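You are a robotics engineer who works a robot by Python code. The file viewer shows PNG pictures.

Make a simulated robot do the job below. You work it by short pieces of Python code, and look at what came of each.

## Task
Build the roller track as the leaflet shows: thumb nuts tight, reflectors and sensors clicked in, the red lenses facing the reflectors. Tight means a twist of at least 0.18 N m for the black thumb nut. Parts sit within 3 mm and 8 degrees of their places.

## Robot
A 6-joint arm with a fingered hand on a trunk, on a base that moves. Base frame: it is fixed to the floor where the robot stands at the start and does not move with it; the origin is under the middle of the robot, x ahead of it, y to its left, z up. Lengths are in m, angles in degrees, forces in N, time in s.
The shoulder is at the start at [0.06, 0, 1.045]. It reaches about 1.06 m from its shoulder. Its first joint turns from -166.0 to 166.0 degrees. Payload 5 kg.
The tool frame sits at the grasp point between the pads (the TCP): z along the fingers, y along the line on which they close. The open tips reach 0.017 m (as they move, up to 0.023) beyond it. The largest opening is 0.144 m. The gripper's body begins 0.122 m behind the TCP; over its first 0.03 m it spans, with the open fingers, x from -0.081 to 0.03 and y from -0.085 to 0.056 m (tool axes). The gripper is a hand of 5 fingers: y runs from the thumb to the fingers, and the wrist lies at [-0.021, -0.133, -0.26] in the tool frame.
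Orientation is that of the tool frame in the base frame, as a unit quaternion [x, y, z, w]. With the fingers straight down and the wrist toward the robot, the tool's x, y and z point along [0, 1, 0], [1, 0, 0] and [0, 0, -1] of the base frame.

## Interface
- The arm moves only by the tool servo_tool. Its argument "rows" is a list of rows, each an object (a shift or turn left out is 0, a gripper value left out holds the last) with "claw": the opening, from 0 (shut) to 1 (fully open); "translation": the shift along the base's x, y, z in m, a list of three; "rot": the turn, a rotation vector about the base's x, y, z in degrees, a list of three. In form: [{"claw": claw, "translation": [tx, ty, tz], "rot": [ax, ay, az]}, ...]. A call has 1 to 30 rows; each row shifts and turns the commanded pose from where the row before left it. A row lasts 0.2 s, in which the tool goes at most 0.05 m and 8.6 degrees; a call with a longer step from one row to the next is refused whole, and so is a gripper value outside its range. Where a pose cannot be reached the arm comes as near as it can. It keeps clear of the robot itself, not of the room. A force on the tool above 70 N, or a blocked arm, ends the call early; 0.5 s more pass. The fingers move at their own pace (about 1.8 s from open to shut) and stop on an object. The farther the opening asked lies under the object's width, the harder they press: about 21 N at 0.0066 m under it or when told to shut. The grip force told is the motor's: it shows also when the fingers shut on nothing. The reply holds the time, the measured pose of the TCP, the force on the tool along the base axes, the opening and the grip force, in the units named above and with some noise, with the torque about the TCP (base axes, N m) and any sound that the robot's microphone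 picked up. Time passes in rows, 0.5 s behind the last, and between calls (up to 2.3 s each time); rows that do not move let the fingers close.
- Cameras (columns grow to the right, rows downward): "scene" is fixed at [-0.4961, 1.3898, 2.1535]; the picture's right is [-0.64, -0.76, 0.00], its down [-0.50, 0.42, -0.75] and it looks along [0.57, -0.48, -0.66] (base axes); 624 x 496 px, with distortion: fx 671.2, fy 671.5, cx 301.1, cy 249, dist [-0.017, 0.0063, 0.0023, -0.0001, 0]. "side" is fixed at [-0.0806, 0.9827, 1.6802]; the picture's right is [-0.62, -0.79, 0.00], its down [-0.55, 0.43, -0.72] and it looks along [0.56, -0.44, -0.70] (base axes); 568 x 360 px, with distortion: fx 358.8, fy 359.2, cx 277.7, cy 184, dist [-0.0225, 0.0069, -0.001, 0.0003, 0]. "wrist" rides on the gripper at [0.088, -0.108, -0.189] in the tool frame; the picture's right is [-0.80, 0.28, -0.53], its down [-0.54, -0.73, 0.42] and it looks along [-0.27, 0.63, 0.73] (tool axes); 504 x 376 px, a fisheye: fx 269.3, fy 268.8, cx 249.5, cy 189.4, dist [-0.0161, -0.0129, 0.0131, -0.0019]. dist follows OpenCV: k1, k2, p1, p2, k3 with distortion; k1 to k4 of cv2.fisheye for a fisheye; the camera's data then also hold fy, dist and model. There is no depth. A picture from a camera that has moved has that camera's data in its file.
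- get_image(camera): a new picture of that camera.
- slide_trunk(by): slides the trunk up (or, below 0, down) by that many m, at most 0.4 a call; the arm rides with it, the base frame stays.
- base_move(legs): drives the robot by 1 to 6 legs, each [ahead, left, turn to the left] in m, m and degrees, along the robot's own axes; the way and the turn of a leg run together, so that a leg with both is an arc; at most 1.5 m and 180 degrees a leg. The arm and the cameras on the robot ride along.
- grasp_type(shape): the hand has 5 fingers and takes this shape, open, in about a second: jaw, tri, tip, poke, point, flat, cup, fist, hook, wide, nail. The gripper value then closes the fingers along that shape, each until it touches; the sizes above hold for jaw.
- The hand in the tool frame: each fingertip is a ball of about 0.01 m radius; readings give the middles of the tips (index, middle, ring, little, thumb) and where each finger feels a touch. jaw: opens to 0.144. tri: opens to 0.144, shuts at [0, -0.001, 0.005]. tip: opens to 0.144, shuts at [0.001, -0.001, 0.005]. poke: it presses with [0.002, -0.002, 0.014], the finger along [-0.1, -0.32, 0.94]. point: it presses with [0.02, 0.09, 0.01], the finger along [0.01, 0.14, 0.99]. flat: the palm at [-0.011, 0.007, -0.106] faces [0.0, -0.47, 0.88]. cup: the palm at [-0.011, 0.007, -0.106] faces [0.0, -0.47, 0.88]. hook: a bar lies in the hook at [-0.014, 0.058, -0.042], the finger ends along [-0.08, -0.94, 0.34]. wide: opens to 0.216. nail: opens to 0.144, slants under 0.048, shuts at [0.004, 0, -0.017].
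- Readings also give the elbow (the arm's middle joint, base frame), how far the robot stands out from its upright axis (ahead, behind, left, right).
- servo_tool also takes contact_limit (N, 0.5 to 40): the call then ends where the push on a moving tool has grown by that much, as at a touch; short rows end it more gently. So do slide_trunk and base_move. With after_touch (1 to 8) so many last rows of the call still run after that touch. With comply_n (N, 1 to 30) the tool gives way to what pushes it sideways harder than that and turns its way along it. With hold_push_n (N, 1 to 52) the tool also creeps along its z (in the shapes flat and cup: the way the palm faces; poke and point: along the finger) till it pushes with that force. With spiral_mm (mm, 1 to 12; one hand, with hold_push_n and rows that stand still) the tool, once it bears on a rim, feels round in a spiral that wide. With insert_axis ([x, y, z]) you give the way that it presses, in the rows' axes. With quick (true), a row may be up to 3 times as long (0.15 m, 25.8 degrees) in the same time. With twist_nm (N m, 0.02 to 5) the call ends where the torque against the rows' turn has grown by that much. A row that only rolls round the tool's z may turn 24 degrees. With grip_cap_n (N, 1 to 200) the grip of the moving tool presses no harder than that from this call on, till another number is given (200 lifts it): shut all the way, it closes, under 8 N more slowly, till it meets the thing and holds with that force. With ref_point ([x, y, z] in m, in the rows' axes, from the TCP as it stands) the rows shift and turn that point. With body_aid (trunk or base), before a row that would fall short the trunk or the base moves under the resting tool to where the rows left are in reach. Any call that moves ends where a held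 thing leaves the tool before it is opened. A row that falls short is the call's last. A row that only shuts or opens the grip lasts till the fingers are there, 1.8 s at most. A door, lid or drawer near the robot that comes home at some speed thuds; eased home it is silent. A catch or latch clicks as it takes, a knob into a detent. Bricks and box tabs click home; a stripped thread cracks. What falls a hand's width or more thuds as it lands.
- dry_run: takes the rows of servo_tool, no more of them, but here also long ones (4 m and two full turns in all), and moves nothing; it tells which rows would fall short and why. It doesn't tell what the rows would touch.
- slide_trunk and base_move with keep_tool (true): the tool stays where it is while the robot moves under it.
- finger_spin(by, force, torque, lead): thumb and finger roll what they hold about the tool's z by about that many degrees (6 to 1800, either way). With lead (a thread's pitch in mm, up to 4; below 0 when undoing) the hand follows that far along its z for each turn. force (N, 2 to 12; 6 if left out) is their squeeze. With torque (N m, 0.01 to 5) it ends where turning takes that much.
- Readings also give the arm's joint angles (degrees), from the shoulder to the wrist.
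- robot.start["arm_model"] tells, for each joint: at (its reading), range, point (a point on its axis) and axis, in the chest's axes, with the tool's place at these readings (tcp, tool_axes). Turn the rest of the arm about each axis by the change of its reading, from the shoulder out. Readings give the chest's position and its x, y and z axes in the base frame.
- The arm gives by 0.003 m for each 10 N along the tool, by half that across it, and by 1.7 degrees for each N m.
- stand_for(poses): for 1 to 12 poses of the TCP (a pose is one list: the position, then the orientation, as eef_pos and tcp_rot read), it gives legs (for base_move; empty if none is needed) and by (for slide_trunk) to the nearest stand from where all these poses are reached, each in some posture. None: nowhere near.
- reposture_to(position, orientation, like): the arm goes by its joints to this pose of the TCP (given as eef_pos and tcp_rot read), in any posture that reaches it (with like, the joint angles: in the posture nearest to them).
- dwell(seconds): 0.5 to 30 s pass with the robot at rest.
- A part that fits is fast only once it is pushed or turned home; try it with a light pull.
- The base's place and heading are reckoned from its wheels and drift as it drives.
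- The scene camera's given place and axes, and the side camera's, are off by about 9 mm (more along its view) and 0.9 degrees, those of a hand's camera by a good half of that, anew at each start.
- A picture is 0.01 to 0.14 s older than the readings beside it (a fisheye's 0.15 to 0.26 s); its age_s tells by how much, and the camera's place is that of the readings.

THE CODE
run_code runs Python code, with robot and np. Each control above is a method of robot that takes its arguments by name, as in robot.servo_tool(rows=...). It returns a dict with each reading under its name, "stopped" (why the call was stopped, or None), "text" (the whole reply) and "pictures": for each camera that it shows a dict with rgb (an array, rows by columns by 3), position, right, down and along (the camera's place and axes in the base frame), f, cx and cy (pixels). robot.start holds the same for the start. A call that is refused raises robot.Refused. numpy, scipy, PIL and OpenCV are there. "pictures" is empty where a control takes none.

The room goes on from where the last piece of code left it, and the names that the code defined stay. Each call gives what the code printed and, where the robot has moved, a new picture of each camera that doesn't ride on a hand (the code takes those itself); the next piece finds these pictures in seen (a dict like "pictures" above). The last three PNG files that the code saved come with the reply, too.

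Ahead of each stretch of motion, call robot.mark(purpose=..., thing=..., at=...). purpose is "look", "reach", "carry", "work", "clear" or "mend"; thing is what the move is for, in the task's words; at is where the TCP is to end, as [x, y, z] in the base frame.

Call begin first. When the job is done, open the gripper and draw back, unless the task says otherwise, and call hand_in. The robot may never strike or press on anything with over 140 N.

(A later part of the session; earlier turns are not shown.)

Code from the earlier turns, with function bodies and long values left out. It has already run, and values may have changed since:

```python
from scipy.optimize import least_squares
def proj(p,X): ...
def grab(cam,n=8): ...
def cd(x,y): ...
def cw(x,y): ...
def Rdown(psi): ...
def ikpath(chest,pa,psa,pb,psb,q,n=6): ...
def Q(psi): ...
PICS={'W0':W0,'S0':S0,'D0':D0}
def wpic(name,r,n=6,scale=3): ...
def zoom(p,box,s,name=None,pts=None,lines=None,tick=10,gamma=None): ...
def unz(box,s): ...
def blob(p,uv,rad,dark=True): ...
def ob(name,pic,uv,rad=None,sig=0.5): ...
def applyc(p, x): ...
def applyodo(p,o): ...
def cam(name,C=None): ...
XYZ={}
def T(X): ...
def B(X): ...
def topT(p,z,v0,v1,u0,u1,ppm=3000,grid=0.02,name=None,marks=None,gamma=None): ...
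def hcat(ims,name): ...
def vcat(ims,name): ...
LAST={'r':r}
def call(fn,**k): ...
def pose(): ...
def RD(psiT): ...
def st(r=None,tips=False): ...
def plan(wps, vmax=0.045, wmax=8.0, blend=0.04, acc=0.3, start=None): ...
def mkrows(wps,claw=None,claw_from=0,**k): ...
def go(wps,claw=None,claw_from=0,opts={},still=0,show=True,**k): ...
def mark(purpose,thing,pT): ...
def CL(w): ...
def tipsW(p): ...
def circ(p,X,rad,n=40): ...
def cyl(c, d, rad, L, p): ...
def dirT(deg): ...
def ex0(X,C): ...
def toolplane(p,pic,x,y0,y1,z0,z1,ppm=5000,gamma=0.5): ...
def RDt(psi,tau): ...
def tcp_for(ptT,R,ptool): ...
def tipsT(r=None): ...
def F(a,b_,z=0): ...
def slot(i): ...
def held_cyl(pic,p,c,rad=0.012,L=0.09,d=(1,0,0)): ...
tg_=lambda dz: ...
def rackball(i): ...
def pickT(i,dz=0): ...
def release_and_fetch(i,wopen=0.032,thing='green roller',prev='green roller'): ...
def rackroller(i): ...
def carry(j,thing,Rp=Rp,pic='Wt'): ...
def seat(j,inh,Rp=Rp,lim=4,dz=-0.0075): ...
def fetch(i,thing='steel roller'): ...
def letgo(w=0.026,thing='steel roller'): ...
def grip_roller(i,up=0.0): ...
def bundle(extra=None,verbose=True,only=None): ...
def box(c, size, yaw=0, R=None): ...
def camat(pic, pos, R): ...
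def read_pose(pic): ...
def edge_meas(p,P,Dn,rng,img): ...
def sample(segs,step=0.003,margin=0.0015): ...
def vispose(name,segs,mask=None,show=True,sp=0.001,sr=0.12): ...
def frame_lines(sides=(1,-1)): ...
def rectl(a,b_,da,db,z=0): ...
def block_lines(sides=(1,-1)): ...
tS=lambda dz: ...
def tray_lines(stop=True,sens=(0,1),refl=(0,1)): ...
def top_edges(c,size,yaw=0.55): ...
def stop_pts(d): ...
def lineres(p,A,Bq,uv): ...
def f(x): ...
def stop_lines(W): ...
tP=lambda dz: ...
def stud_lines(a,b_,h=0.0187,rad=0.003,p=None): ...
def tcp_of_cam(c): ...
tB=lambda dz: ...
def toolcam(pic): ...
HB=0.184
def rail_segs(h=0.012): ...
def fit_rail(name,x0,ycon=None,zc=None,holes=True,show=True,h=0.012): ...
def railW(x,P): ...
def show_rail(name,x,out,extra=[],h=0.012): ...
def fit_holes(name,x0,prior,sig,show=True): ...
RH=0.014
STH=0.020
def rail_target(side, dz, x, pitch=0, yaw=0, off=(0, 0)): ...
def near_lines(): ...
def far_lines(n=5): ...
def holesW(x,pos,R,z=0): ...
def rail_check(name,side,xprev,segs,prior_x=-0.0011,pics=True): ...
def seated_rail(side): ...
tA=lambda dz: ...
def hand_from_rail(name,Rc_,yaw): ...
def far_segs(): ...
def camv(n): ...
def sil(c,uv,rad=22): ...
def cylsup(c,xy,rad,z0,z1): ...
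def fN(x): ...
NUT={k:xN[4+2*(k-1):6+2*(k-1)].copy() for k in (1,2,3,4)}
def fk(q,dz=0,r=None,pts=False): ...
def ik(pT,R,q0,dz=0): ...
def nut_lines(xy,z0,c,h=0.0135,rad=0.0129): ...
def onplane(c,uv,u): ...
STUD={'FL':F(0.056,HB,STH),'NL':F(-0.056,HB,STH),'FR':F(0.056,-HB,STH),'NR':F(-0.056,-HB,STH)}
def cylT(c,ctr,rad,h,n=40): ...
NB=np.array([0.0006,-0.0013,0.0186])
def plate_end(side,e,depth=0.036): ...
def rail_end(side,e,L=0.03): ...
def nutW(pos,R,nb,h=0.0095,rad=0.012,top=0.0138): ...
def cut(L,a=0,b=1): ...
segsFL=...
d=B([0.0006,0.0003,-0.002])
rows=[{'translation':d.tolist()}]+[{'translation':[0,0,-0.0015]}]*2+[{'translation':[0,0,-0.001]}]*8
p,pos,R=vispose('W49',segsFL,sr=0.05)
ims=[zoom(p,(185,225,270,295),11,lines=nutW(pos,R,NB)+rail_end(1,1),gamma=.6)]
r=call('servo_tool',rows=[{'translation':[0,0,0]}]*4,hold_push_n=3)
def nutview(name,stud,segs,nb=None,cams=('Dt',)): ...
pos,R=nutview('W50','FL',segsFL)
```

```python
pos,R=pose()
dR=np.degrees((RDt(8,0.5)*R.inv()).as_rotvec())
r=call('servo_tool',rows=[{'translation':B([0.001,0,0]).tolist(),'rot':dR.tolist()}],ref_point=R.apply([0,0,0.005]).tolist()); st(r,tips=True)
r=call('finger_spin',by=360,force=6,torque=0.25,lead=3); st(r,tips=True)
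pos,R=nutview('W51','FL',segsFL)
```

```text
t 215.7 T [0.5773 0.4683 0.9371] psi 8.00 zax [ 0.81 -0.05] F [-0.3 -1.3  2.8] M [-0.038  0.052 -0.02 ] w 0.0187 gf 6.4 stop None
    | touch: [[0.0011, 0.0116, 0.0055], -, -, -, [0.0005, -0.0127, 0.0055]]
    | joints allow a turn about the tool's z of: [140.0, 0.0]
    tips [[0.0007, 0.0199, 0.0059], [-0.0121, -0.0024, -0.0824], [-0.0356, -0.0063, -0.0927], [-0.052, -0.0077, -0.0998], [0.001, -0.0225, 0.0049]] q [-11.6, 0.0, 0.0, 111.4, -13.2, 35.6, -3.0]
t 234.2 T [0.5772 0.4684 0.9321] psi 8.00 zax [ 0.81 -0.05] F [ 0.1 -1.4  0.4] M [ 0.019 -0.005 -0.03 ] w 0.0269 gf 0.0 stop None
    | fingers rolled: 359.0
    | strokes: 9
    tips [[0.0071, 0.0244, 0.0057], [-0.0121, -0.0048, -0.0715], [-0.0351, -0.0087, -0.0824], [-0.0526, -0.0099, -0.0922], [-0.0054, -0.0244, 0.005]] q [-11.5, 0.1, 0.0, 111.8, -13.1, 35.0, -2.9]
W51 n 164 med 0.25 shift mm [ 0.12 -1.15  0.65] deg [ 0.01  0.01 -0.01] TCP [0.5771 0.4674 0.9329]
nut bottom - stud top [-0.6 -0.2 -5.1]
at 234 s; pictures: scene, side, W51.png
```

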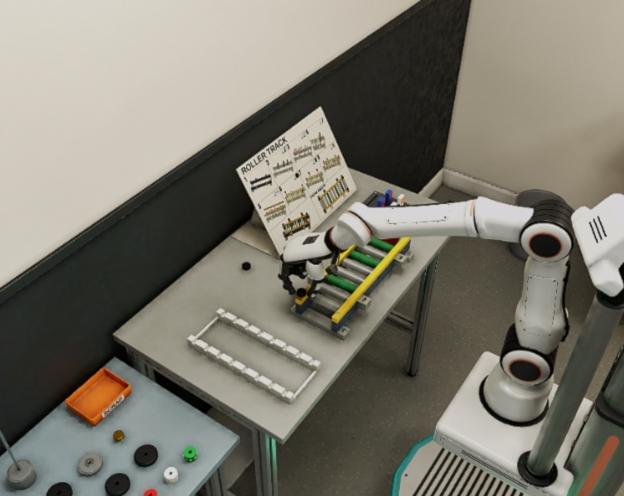

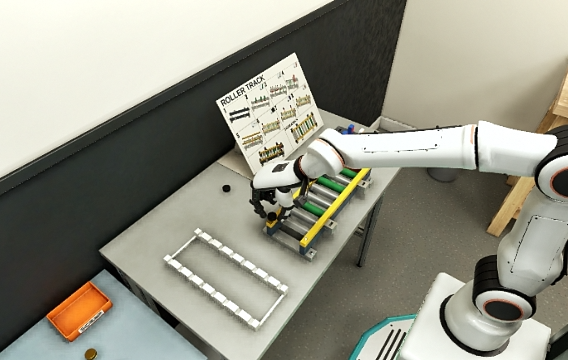

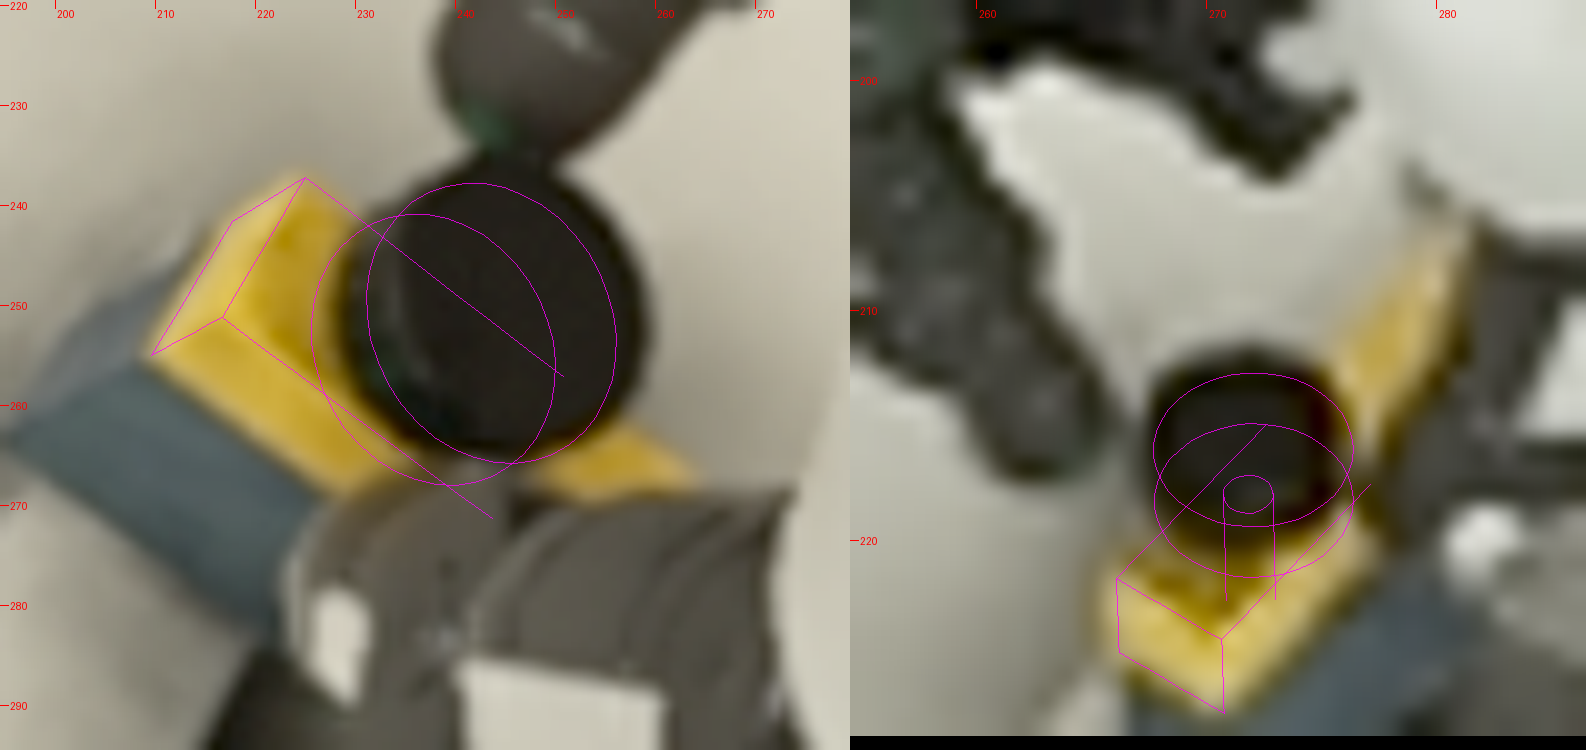

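```python
def nut_fit(name,xy0,z0,sxy=0.0004,rad=0.012,h=0.0095,show=True,arcs=((-150,-75),(50,125))):
    # arcs in tool angles: top rim (toward -x) and lower rim (toward +x)
    pic=PICS[name]; pos,R=pic['vis']; c=camat(pic,pos,R); img=pic['rgb'].astype(float)
    ex,ey=T(R.apply([1,0,0])),T(R.apply([0,1,0])); ex[2]=ey[2]=0
    def pts(x):
        P=[];D=[]
        for (a0,a1),dz in zip(arcs,(0,-h)):
            a=np.radians(np.linspace(a0,a1,14))[:,None]
            P.append(np.array([x[0],x[1],x[2]+dz])+rad*(np.sin(a)*ex+np.cos(a)*ey)); D.append(np.cos(a)*ex-np.sin(a)*ey)
        return B(np.concatenate(P)),B(np.concatenate(D))
    x=np.r_[xy0,z0]
    for rng in (3,2,1.5):
        P,D=pts(x); m,n,ok=edge_meas(c,P,D,rng,img)
        f=lambda x: np.r_[((proj(c,pts(x)[0])-m)*n).sum(1)[ok]/0.6,(x[:2]-xy0)/sxy]
        res=least_squares(f,x,x_scale=1e-3,loss='cauchy'); x=res.x
    if show: print(name,'nut top',np.round(x,4),'n',ok.sum(),'med',round(float(np.median(np.abs(res.fun[:-2])))*.6,2))
    return x,c,pts(x)[0]
ims=[]
for n,z in (('W49',0.935),('W50',0.934),('W51',0.933)):
    x,c,P=nut_fit(n,STUD['FL'][:2]+[0.0004,0],z,sxy=0.00005)
    ims.append(zoom(c,(215,225,270,275),10,pts=P,gamma=.6))
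hcat(ims,'a.png')
```

```text
W49 nut top [0.5771 0.468  0.9344] n 28 med 0.35
W50 nut top [0.5771 0.468  0.9331] n 28 med 0.42
W51 nut top [0.5771 0.468  0.9305] n 27 med 0.66
at 234 s; pictures: a.png
```

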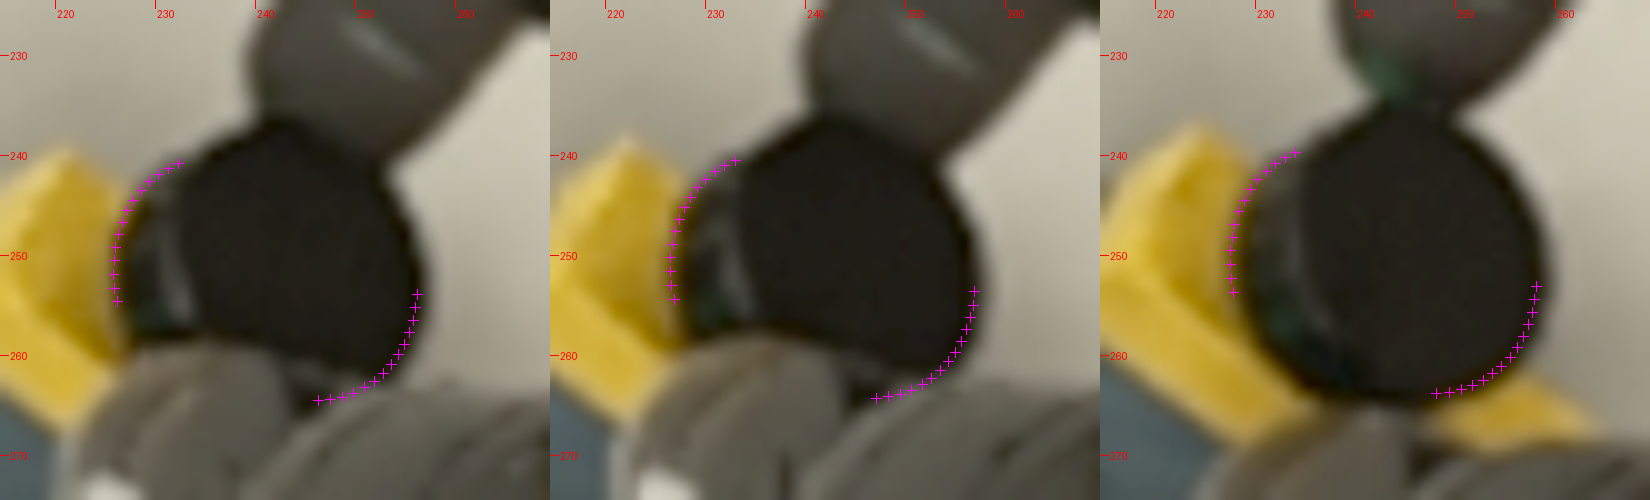

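```python
ims=[]
for n,z in (('W49',0.935),('W50',0.934),('W51',0.932)):
    x,c,P=nut_fit(n,STUD['FL'][:2]+[0.0004,0],z,sxy=0.00005,arcs=((-115,-50),(55,130)))
    ims.append(zoom(c,(215,225,270,275),10,pts=P,gamma=.6))
hcat(ims,'a.png')
x,c,P=nut_fit('W51',STUD['FL'][:2]+[0.0004,0],0.932,sxy=0.001,arcs=((-150,-40),(55,170)))
```

```text
W49 nut top [0.5771 0.468  0.9362] n 28 med 0.6
W50 nut top [0.5771 0.468  0.9349] n 28 med 0.67
W51 nut top [0.5771 0.468  0.9329] n 28 med 0.5
W51 nut top [0.571  0.4713 0.9413] n 28 med 0.08
at 234 s; pictures: a.png
```

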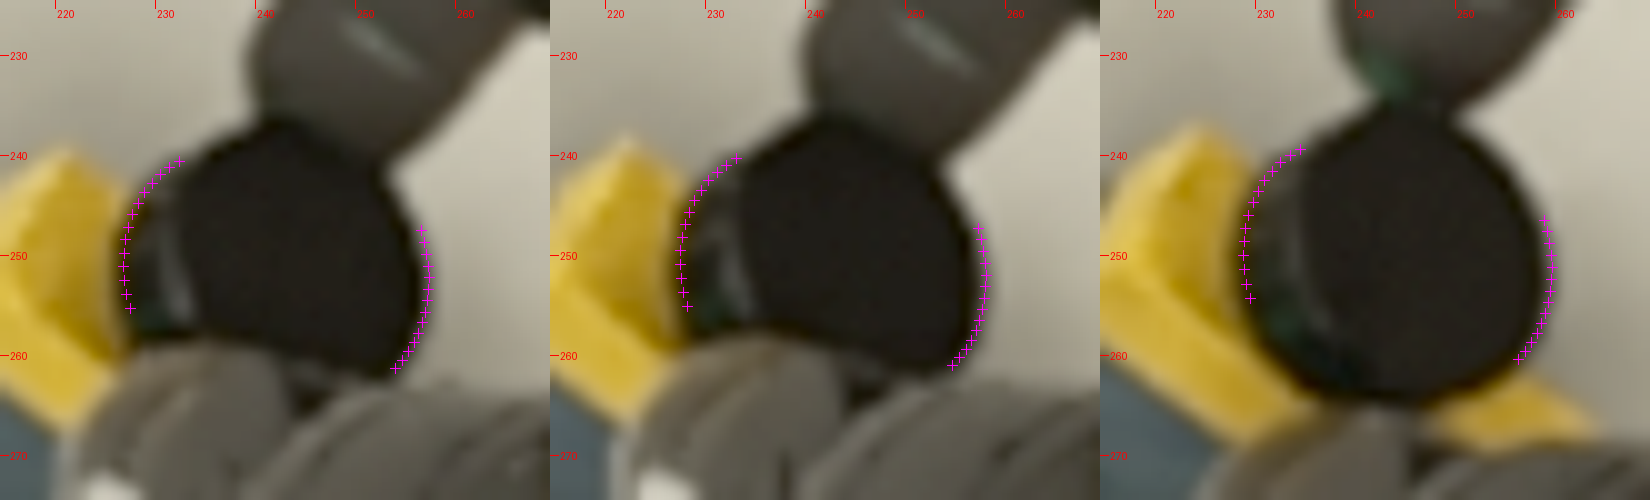

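```python
r=call('finger_spin',by=900,force=6,torque=0.25,lead=1.5); st(r,tips=True); print(r['text'][-400:])
pos,R=nutview('W52','FL',segsFL)
x,c,P=nut_fit('W52',STUD['FL'][:2]+[0.0004,0],0.930,sxy=0.00005,arcs=((-115,-50),(55,130)))
```

```text
t 328.6 T [0.5797 0.4661 0.9294] psi 28.23 zax [ 0.59 -0.18] F [-0.2  0.8  0.6] M [0.01  0.039 0.03 ] w 0.0431 gf 0.1 stop the twist at the wrist rose to the torque asked for
    | fingers rolled: 895.0
    | strokes: 22
    | stopped: the twist at the wrist rose to the torque asked for
    tips [[-0.0001, 0.0315, 0.0059], [-0.0121, -0.0049, -0.0665], [-0.0344, -0.0094, -0.0795], [-0.0527, -0.0116, -0.0879], [0.0002, -0.0331, 0.0046]] q [-5.5, 3.2, 0.0, 108.8, 13.3, 40.7, -49.3]
7, -49.3]
elbow: [-0.0177, 0.3562, 1.3061]
trunk travel left (down, up): [-0.364, 0.226]
robot x, y, heading: [-0.1271, 0.3217, 14.7]
stands out: [0.695, 0.319, 0.319, 0.319]
chest position: [-0.1304, 0.3197, 0.9545]
chest axes: [[0.967, 0.2546, -0.0008], [-0.2546, 0.967, -0.0006], [0.0006, 0.0008, 1.0]]
fingers rolled: 895.0
strokes: 22
stopped: the twist at the wrist rose to the torque asked for
W52 n 52 med 0.27 shift mm [ 0.29 -1.01 -1.04] deg [ 0.   -0.   -0.02] TCP [0.5795 0.4648 0.9282]
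nut bottom - stud top [ 1.6 -3.3 -9.7]
W52 nut top [0.5771 0.468  0.9294] n 28 med 0.62
at 329 s; pictures: scene, side, W52.png
```

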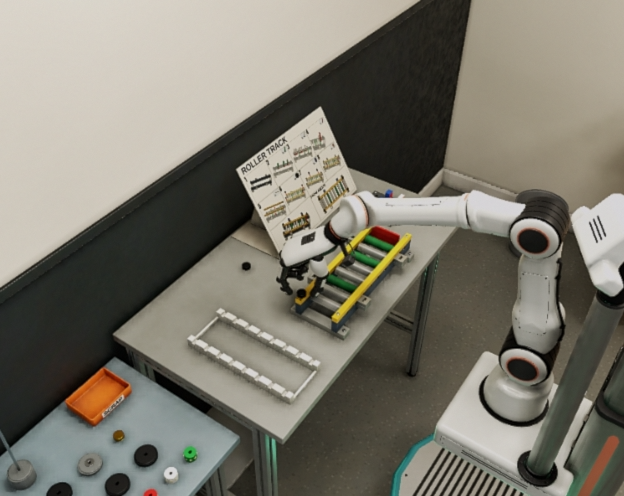

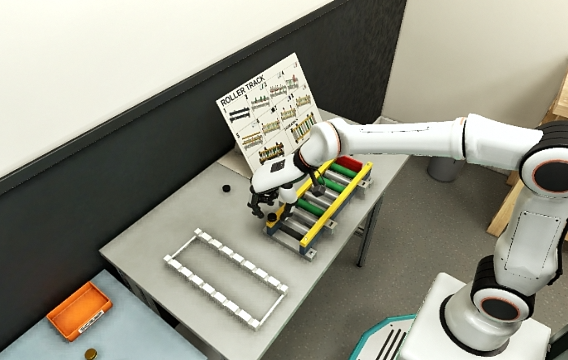

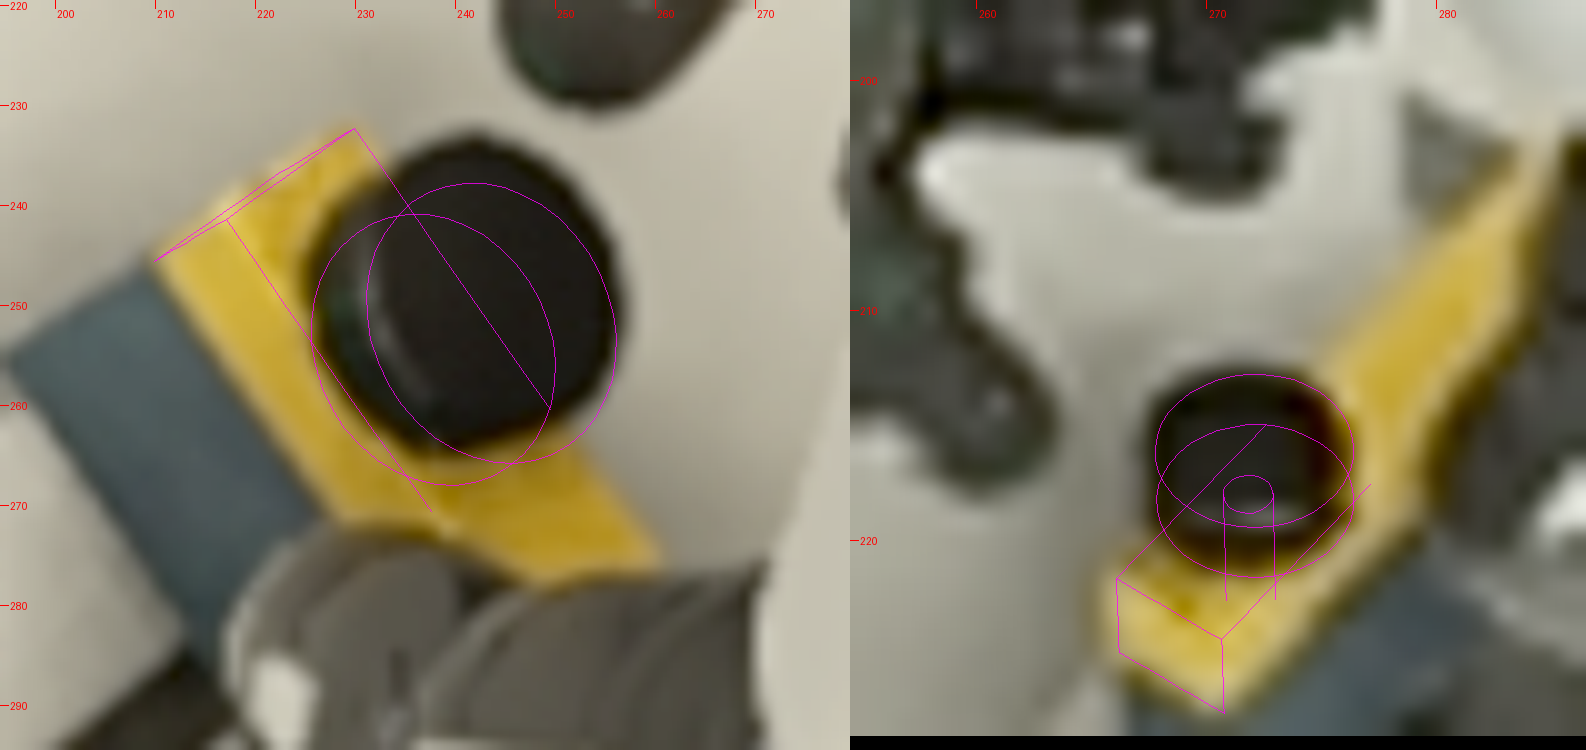

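```python
pos,R=pose(); ctr=np.array([0.5771,0.468,0.9235])
tp=tcp_for(ctr,R,[0.0006,-0.001,0.005])
r=call('servo_tool',rows=[{'translation':(B(tp)-pos).tolist(),'claw':CL(0.030)},{'translation':[0,0,0]},{'claw':0.0},{'translation':[0,0,0]},{'translation':[0,0,0]},{'translation':[0,0,0]}],grip_cap_n=21); st(r,tips=True)
```

```text
t 330.7 T [0.5779 0.4675 0.9285] psi 27.97 zax [0.48 0.05] F [ 2.   0.9 -0.8] M [ 0.021 -0.037 -0.03 ] w 0.0215 gf 20.8 stop None
    | mean force: [0.7, 0.5, 0.12]
    | touch: [[0.0016, 0.0121, 0.0059], -, -, -, [-0.0001, -0.0141, 0.0036]]
    | joints allow a turn about the tool's z of: [10.0, -100.0]
    tips [[0.0002, 0.0181, 0.0056], [-0.0118, -0.0053, -0.0791], [-0.0352, -0.0083, -0.0902], [-0.0512, -0.0096, -0.0982], [0.0001, -0.0219, 0.0041]] q [-5.8, 3.0, 0.0, 109.2, 13.4, 40.3, -48.6]
at 331 s; pictures: scene, side
```

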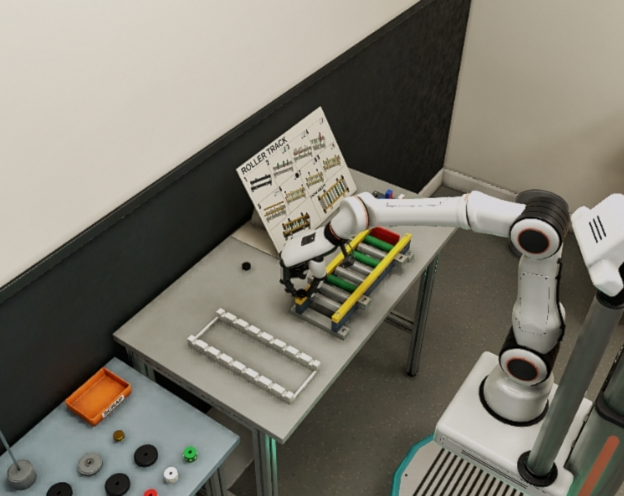

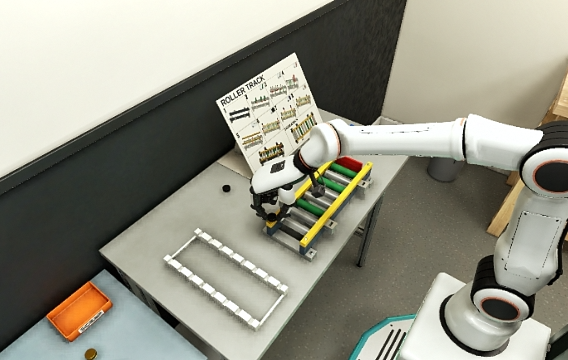

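```python
def twist(n,step,lim):
    pos,R=pose()
    r=call('servo_tool',rows=[{'rot':[0,0,-step]}]*n,twist_nm=lim,ref_point=R.apply([0.0006,-0.001,0.005]).tolist()); st(r,tips=True); return r
r=twist(20,1.5,0.24)
```

```text
t 334.5 T [0.5781 0.4674 0.9288] psi 11.40 zax [0.73 0.06] F [ 0.7 -1.5 -0.5] M [ 0.038 -0.052  0.22 ] w 0.0194 gf 21.1 stop stopped in row 13: the torque grew by the amount asked; the commanded pose is now the measured one
    | touch: [[-0.0002, 0.0124, 0.0057], -, -, -, [-0.0006, -0.0133, 0.0036]]
    | joints allow a turn about the tool's z of: [0.0, 0.0]
    | stopped in row 13: the torque grew by the amount asked; the commanded pose is now the measured one
    tips [[0.0023, 0.0175, 0.0063], [-0.0117, -0.0025, -0.0834], [-0.0363, -0.0067, -0.0933], [-0.0521, -0.0085, -0.0995], [-0.0021, -0.0224, 0.0036]] q [-10.4, 0.8, 0.0, 111.9, -7.2, 34.2, -11.2]
at 334 s; pictures: scene, side
```

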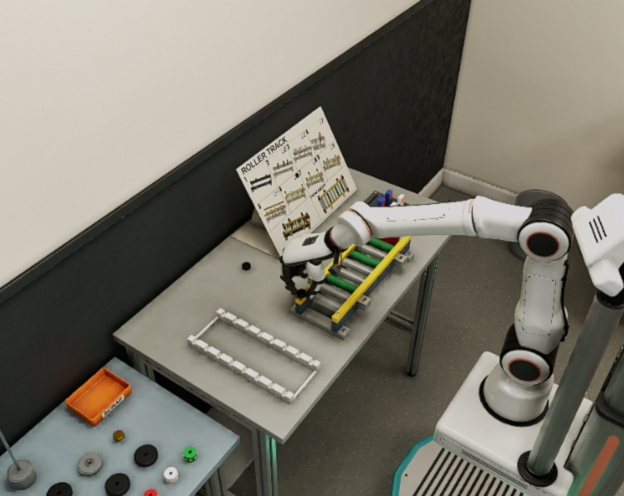

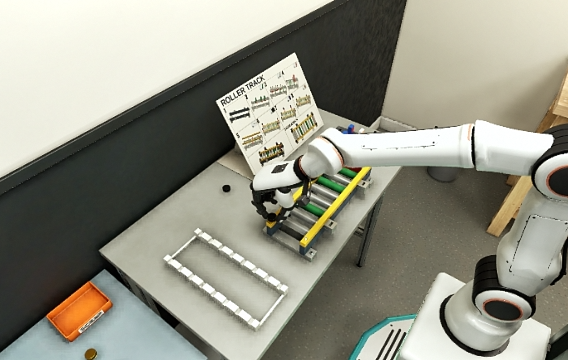

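```python
g=robot.get_image(camera='side'); print([k for k in g.keys()])
def tq(n=12):
    gs=[robot.get_image(camera='side') for i in range(n)]
    return np.round(np.mean([g['torque'] for g in gs],0),3),np.round(np.std([g['torque'] for g in gs],0),3),np.round(np.mean([g['contact_force'] for g in gs],0),2)
try: print(tq())
except Exception as ex: print(ex, g['text'])
```

```text
['stopped', 'text', 'taken', 'pictures']
'torque' taken
at 334 s; pictures: none, as the robot has not moved
```

```python
pos,R=pose()
r=call('servo_tool',rows=[{'rot':[0,0,-1.25]}]*4+[{'translation':[0,0,0]}],ref_point=R.apply([0.0006,-0.001,0.005]).tolist()); st(r,tips=True)
```

```text
t 335.8 T [0.5789 0.4668 0.9277] psi 6.44 zax [0.99 0.25] F [-0.5 -3.1 -0.6] M [-0.003 -0.051  0.27 ] w 0.0198 gf 21.1 stop None
    | touch: [[0.0, 0.0106, 0.0064], -, -, -, [0.0007, -0.0152, 0.0035]]
    | joints allow a turn about the tool's z of: [140.0, 0.0]
    tips [[0.0021, 0.0169, 0.0055], [-0.0117, -0.0025, -0.0834], [-0.0363, -0.0067, -0.0933], [-0.0521, -0.0085, -0.0995], [-0.0032, -0.0228, 0.0032]] q [-11.8, 0.6, 0.0, 112.2, -14.8, 34.1, 0.6]
at 336 s; pictures: scene, side
```

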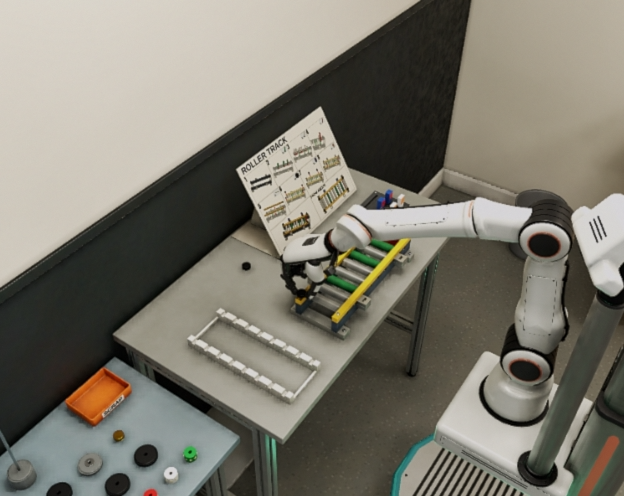

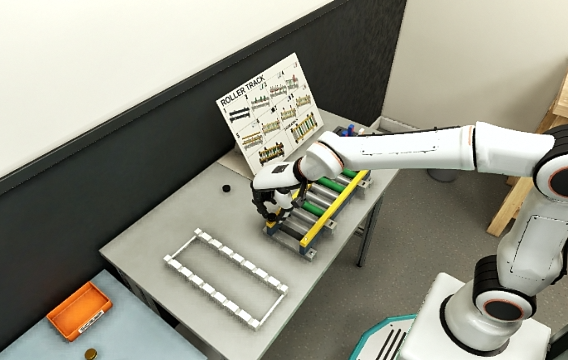

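```python
for k,v in XYZ.items(): print(k,np.round(T(v),3),end=' | ')
```

```text
A1 [0.873 0.746 0.853] | A2 [0.874 0.378 0.853] | B1 [0.825 0.537 0.853] | B2 [0.457 0.534 0.853] | nut4 [0.814 0.409 0.847] | nut3 [0.679 0.483 0.847] | nut2 [0.694 0.23  0.847] | nut1 [0.674 0.15  0.847] | sq1 [0.601 0.374 0.899] | sq2 [0.603 0.174 0.899] | lTR [ 0.901 -0.095  1.106] | lBR [ 0.751 -0.095  0.845] | lTL [0.9   0.326 1.105] | lBL [0.747 0.325 0.845] | tabR [ 0.403 -0.198  0.838] | tabFL [0.943 0.808 0.838] | stNL [0.464 0.468 0.918] | stFL [0.577 0.467 0.918] | stFR [0.581 0.099 0.918] | stNR [0.467 0.099 0.918] | sl1 [0.443 0.371 0.899] | sl2 [0.445 0.171 0.899] | tabNL [0.394 0.801 0.838] | rNL [0.433 0.718 0.866] | rNR [0.436 0.587 0.866] | rFL [0.755 0.721 0.866] | rFR [0.756 0.591 0.866] | k1a [0.614 0.388 0.899] | k1b [0.613 0.36  0.899] | k2a [0.616 0.187 0.899] | k2b [0.615 0.16  0.899] | k3a [0.43  0.386 0.899] | scrNL [0.447 0.464 0.861] | sen1 [ 0.626 -0.031  0.898] | sen2 [ 0.627 -0.082  0.898] | ref1 [ 0.583 -0.032  0.898] | ref2 [ 0.583 -0.081  0.898] | stopL [ 0.676 -0.014  0.891] | stopR [ 0.677 -0.099  0.893] | earL [0.676 0.004 0.863] | trayNL [0.567 0.004 0.849] | trayFL [0.694 0.003 0.848] |
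at 336 s; pictures: none, as the robot has not moved
```

```python
PC=np.array([0.0006,-0.001,0.005])
p0=T(pose()[0])
mark('clear','thumb nut 1',p0+[0,0,0.035])
r=call('servo_tool',rows=[{'claw':CL(0.038)}]); st(r)
Rn=RDt(-70,1.0); tgt=tcp_for([*NUT[4],0.853],Rn,PC)
mark('reach','thumb nut 2',tgt)
wps=[(p0+[0.003,0,0.04],None),((0.75,0.455,0.945),RDt(-62,1)),((tgt[0],tgt[1]+0.003,0.90),Rn),((tgt[0],tgt[1],0.877),Rn)]
print(robot.dry_run(rows=mkrows(wps,vmax=0.04))['text'])
```

```text
t 337.3 T [0.5789 0.4672 0.9282] psi 6.03 zax [0.91 0.17] F [ 0.3 -0.4 -0.8] M [-0.01   0.003  0.02 ] w 0.0374 gf 0.1 stop None
    | mean force: [0.12, -0.84, 0.0]
    | joints allow a turn about the tool's z of: [140.0, 0.0]
would fall short: row 13, 14 (row 13: the arm is stretched; short by 0.006 m and 1.0 degrees; the last pose is in reach with the trunk moved by 0.05 m; with body_aid the robot looks for a place from which the rows are in reach)
fingertips at the last pose, as now bent (base frame): [[0.697, 0.581, 0.871], [0.665, 0.604, 0.945], [0.645, 0.594, 0.956], [0.63, 0.586, 0.965], [0.662, 0.63, 0.871]]
at 337 s; pictures: scene, side
```

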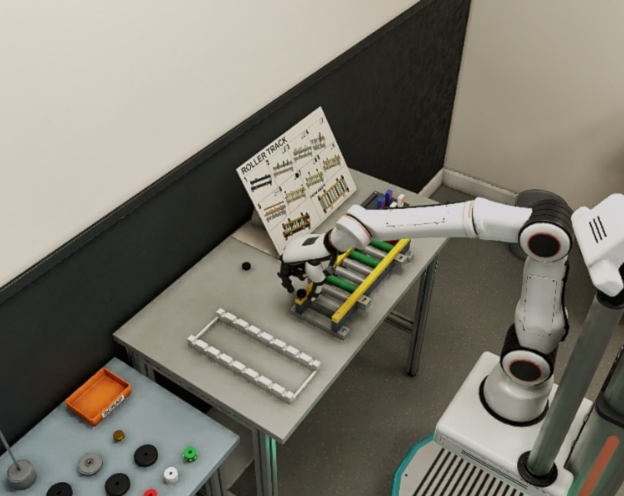

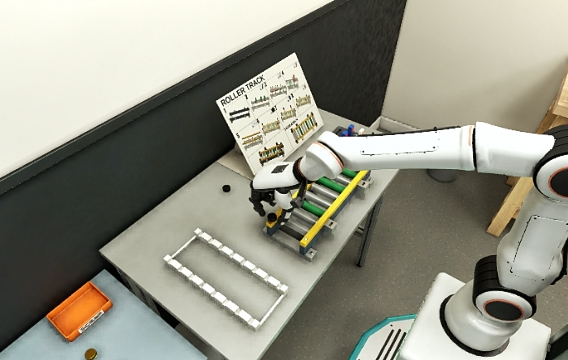

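```python
# rough hull of the hand (tool frame): spheres
HS=[]
for x in (0.012,-0.014,-0.038,-0.062):
    zz=-0.075 if x>-0.05 else -0.09
    for y,z in ((0.046,zz),(0.046,-0.12),(0.02,zz+0.005)): HS.append((x,y,z,0.013))
for y,z in ((0.035,-0.135),(0.0,-0.13),(-0.03,-0.14),(0.0,-0.17),(-0.06,-0.17),(-0.05,-0.21),(-0.1,-0.2)):
    for x in (-0.062,-0.02,0.012): HS.append((x,y,z,0.021))
HS+=[(0.0,0.029,0.006,0.012),(0.003,0.045,-0.025,0.012),(0.006,0.054,-0.055,0.013),(0,-0.03,0.004,0.014),(0,-0.04,-0.03,0.015),(0,-0.045,-0.08,0.022),(0,-0.06,-0.12,0.026),(-0.021,-0.133,-0.26,0.05),(0.088,-0.108,-0.189,0.025)]
HS=np.array(HS)
LB0=np.array([0.747,0,0.845]); LD=np.array([0.153,0,0.26]); LL=np.linalg.norm(LD); LD/=LL; LN=np.array([-LD[2],0,LD[0]])
def leaf_clear(pT,R):
    P=pT+T(R.apply(HS[:,:3])); d=P-LB0; s=d@LD; n=d@LN
    ds=np.maximum(0,np.maximum(-s,s-LL)); du=np.maximum(0,np.maximum(P[:,1]-0.327,-0.096-P[:,1])); dn=np.maximum(0,n-0.002)
    c=np.sqrt(ds**2+du**2+dn**2)-HS[:,3]; return round(float(c.min()),4),HS[c.argmin(),:3].tolist()
for psi in (50,40,30,20,0,-30,-45,-50,-55,-60,-65,-70):
    Rn=RDt(psi,1.0); tgt=tcp_for([*NUT[4],0.853],Rn,PC)
    q1,e1=ik(tgt,Rn,[-5,50,0,50,-30,60,20]); q2,e2=ik(tgt+[0,0,0.03],Rn,[-5,50,0,50,-30,60,20])
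    print(psi,leaf_clear(tgt,Rn),np.round(q1).tolist(),round(e1,2),round(q2[3]),round(e2,2))
```

```text
50 (-0.0023, [-0.062, -0.03, -0.14]) [4.0, 56.0, 0.0, 40.0, 13.0, 75.0, -85.0] 0.0 35 0.0
40 (-0.0057, [-0.062, -0.03, -0.14]) [3.0, 50.0, 0.0, 50.0, 14.0, 64.0, -73.0] 0.0 47 0.0
30 (-0.0016, [-0.062, -0.03, -0.14]) [1.0, 46.0, 0.0, 57.0, 12.0, 54.0, -59.0] 0.0 54 0.0
20 (0.0028, [-0.062, 0.0, -0.13]) [-0.0, 43.0, 0.0, 62.0, 7.0, 47.0, -43.0] 0.0 59 0.0
0 (-0.0005, [-0.062, 0.035, -0.135]) [-4.0, 40.0, 0.0, 67.0, -15.0, 41.0, -4.0] 0.0 64 0.0
-30 (-0.0068, [-0.062, 0.046, -0.09]) [-10.0, 43.0, 0.0, 62.0, -47.0, 57.0, 41.0] 0.0 59 0.0
-45 (-0.0054, [-0.062, 0.046, -0.09]) [-13.0, 49.0, 0.0, 53.0, -56.0, 72.0, 50.0] 0.0 50 0.0
-50 (-0.0007, [-0.062, 0.046, -0.09]) [-13.0, 51.0, 0.0, 49.0, -59.0, 78.0, 52.0] 0.0 45 0.0
-55 (0.0049, [-0.062, 0.046, -0.09]) [-14.0, 54.0, 0.0, 44.0, -62.0, 84.0, 53.0] 0.0 40 0.0
-60 (0.0108, [-0.062, 0.046, -0.09]) [-14.0, 57.0, 0.0, 37.0, -64.0, 91.0, 53.0] 0.0 32 0.0
-65 (0.0124, [-0.038, 0.046, -0.075]) [-15.0, 62.0, 0.0, 29.0, -68.0, 99.0, 52.0] 0.0 18 0.0
-70 (0.0142, [-0.038, 0.046, -0.075]) [-15.0, 72.0, 0.0, 12.0, -74.0, 112.0, 45.0] 0.12 12 0.38
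at 337 s; pictures: none, as the robot has not moved
```

```python
p0=T(pose()[0]); Rn=RDt(-62,1.0); tgt=tcp_for([*NUT[4],0.853],Rn,PC)
wps=[(p0+[0.003,0,0.04],None),((0.75,0.46,0.935),RDt(-58,1)),((tgt[0]-0.003,tgt[1]+0.012,0.893),Rn),((tgt[0],tgt[1],0.876),Rn)]
pl,_,_=plan(wps,vmax=[0.04,0.04,0.03,0.012],blend=0.025)
print([leaf_clear(T(pp),RR)[0] for pp,RR,s_ in pl])
print(robot.dry_run(rows=mkrows(wps,vmax=[0.04,0.04,0.03,0.012],blend=0.025))['text'][:60])
r=go(wps,vmax=[0.04,0.04,0.03,0.012],blend=0.025)
q=wpic('W53',r)
c=cam('W53'); zoom(c,(200,200,310,310),10,'b.png',lines=nut_lines(NUT[4],0.843,c,h=0.0105,rad=0.0123),gamma=.5)
```

```text
[0.1966, 0.2018, 0.1951, 0.1801, 0.1634, 0.1466, 0.1306, 0.116, 0.1024, 0.0885, 0.0698, 0.0524, 0.0287, 0.0197, 0.0147, 0.0123]
every row is in reach
fingertips at the last pose, as now be
t 340.9 T [0.8141 0.4081 0.8754] psi -61.93 zax [ 0.35 -1.  ] F [ 0.7 -0.5  0.3] M [ 0.015  0.017 -0.02 ] w 0.0372 gf 0.2 stop None
    | joints allow a turn about the tool's z of: [0.0, -120.0]
at 341 s; pictures: scene, side, W53.png, b.png
```

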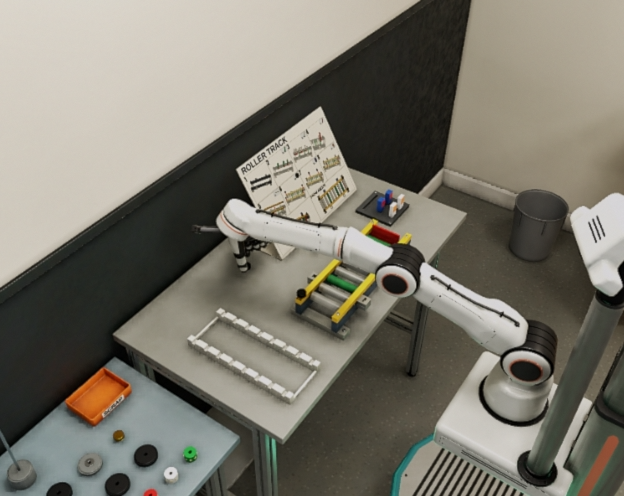

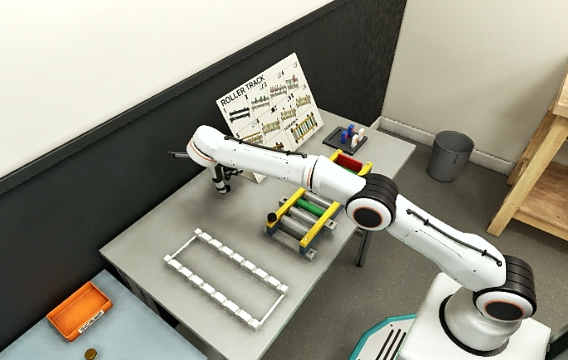

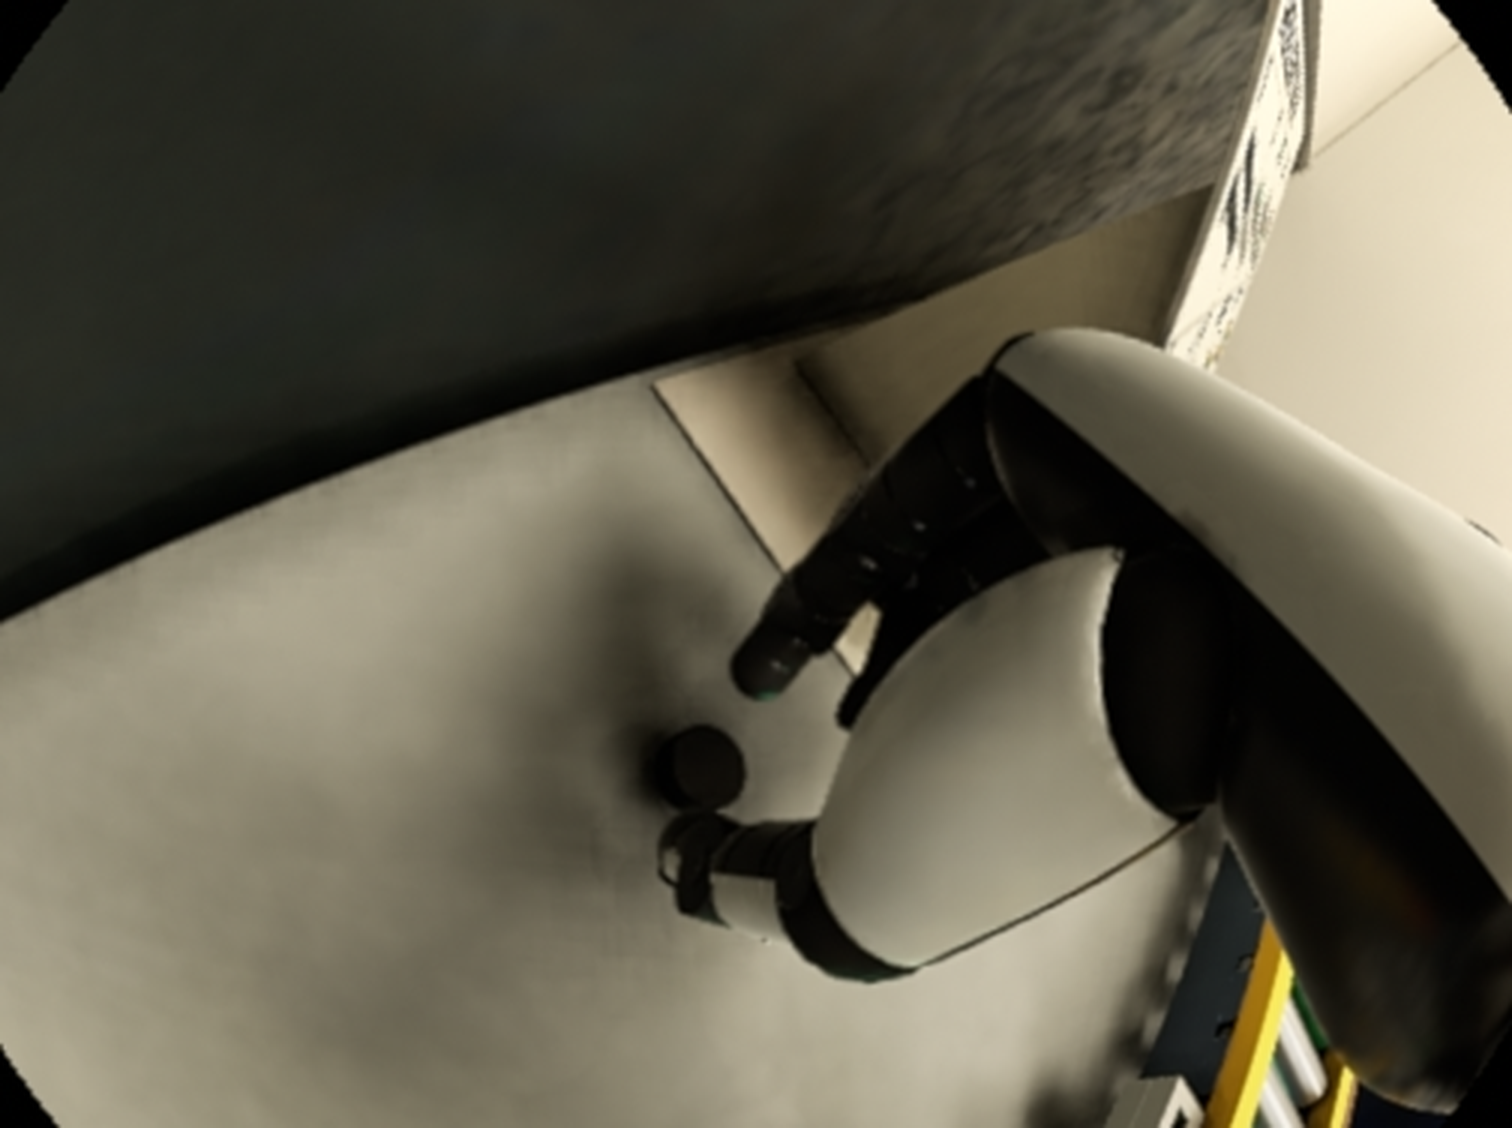

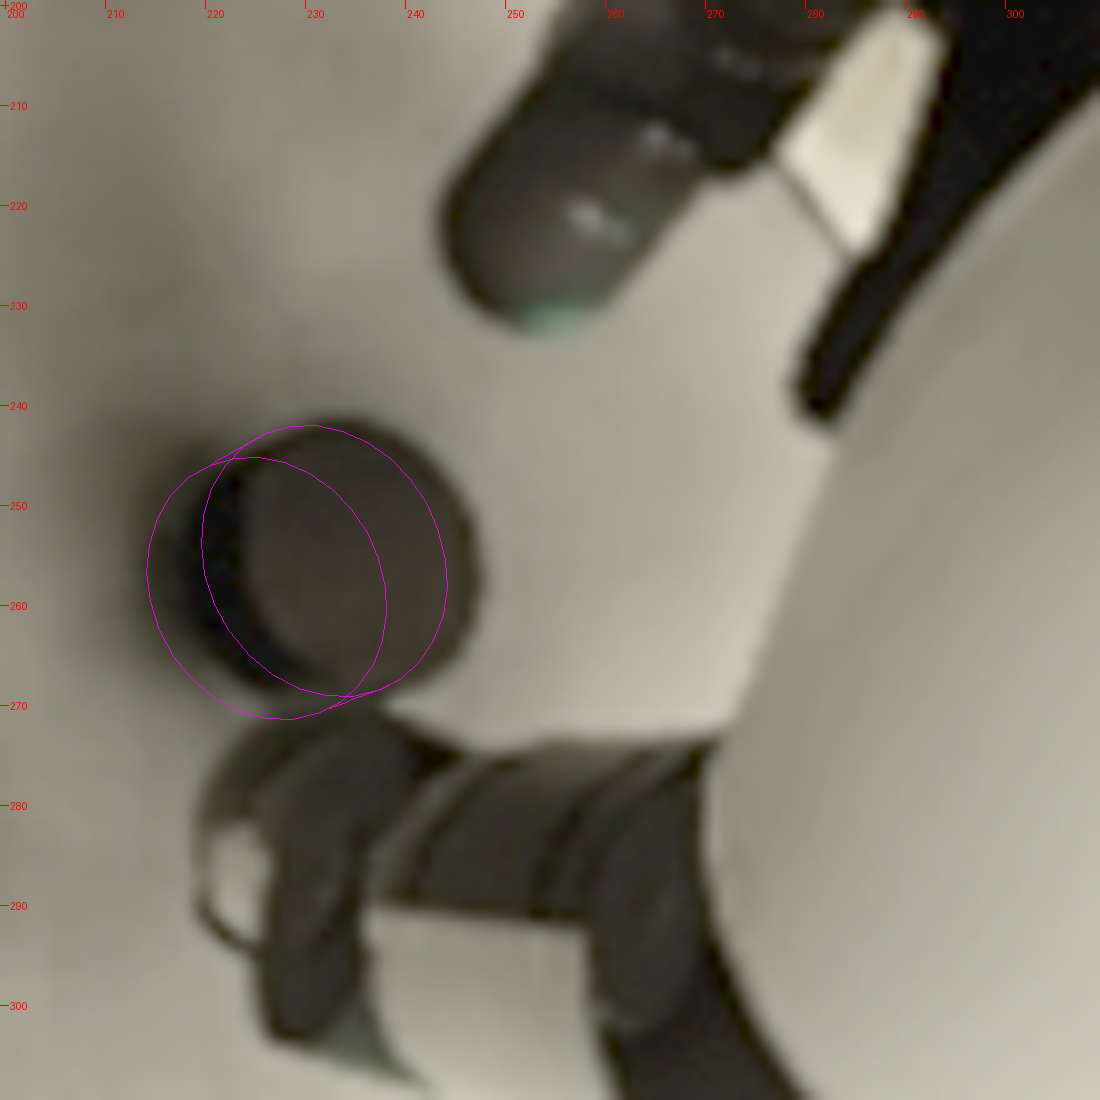

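```python
def nut_table(name,xy0,ztop=0.8535,arcs=((-150,-10),(60,130)),rad=0.0123,h=0.0105,pose_=None):
    pic=PICS[name]; pos,R=pose_ or read_pose(pic); c=camat(pic,pos,R); img=pic['rgb'].astype(float)
    ex,ey=T(R.apply([1,0,0])),T(R.apply([0,1,0])); ex[2]=ey[2]=0
    def pts(x):
        P=[];D=[]
        for (a0,a1),dz,n in zip(arcs,(0,-h),(24,8)):
            a=np.radians(np.linspace(a0,a1,n))[:,None]
            P.append(np.array([x[0],x[1],ztop+dz])+rad*(np.sin(a)*ex+np.cos(a)*ey)); D.append(np.cos(a)*ex-np.sin(a)*ey)
        return B(np.concatenate(P)),B(np.concatenate(D))
    x=np.array(xy0,float)
    for rng in (5,3,2,1.5):
        P,D=pts(x); m,n,ok=edge_meas(c,P,D,rng,img)
        res=least_squares(lambda x: ((proj(c,pts(x)[0])-m)*n).sum(1)[ok]/0.6,x,x_scale=1e-3,loss='cauchy'); x=res.x
    nt=R.inv().apply(B([*x,ztop])-pos)
    print(name,'nut',np.round(x,4),'in tool mm',np.round(nt*1000,1),'n',ok.sum(),'med',round(float(np.median(np.abs(res.fun)))*.6,2))
    zoom(c,(205,205,295,295),9,name+'.png',lines=nut_lines(x,ztop-h,c,h=h,rad=rad),gamma=.5)
    return x,nt,pos,R
x,nt,pos,R=nut_table('W53',NUT[4]+[-0.001,-0.003])
tgt=tcp_for([*x,0.853],Rn,PC)
r=go([((tgt[0],tgt[1],0.862),Rn),((tgt[0],tgt[1],0.853),Rn)],start=(pos,R),vmax=[0.005,0.0012],acc=1,blend=0,opts=dict(contact_limit=2))
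q=wpic('W54',r)
x,nt,pos,R=nut_table('W54',x)
```

```text
W53 nut [0.8125 0.4063] in tool mm [-1.4  0.8 21.7] n 24 med 0.17
t 343.1 T [0.8121 0.4065 0.8583] psi -61.93 zax [ 0.55 -0.74] F [ 0.7 -0.4 -0.2] M [ 0.017 -0.015  0.   ] w 0.0373 gf 0.0 stop stopped in row 8: the force on the tool changed by as much as was asked; the commanded pose now lies on the row's line, as far along as the tool got
    | joints allow a turn about the tool's z of: [0.0, -120.0]
    | stopped in row 8: the force on the tool changed by as much as was asked; the commanded pose now lies on the row's line, as far along as the tool got
W54 nut [0.8112 0.4087] in tool mm [ 0.6 -1.9  4.4] n 24 med 0.11
at 343 s; pictures: scene, side, W53.png, W54.png
```

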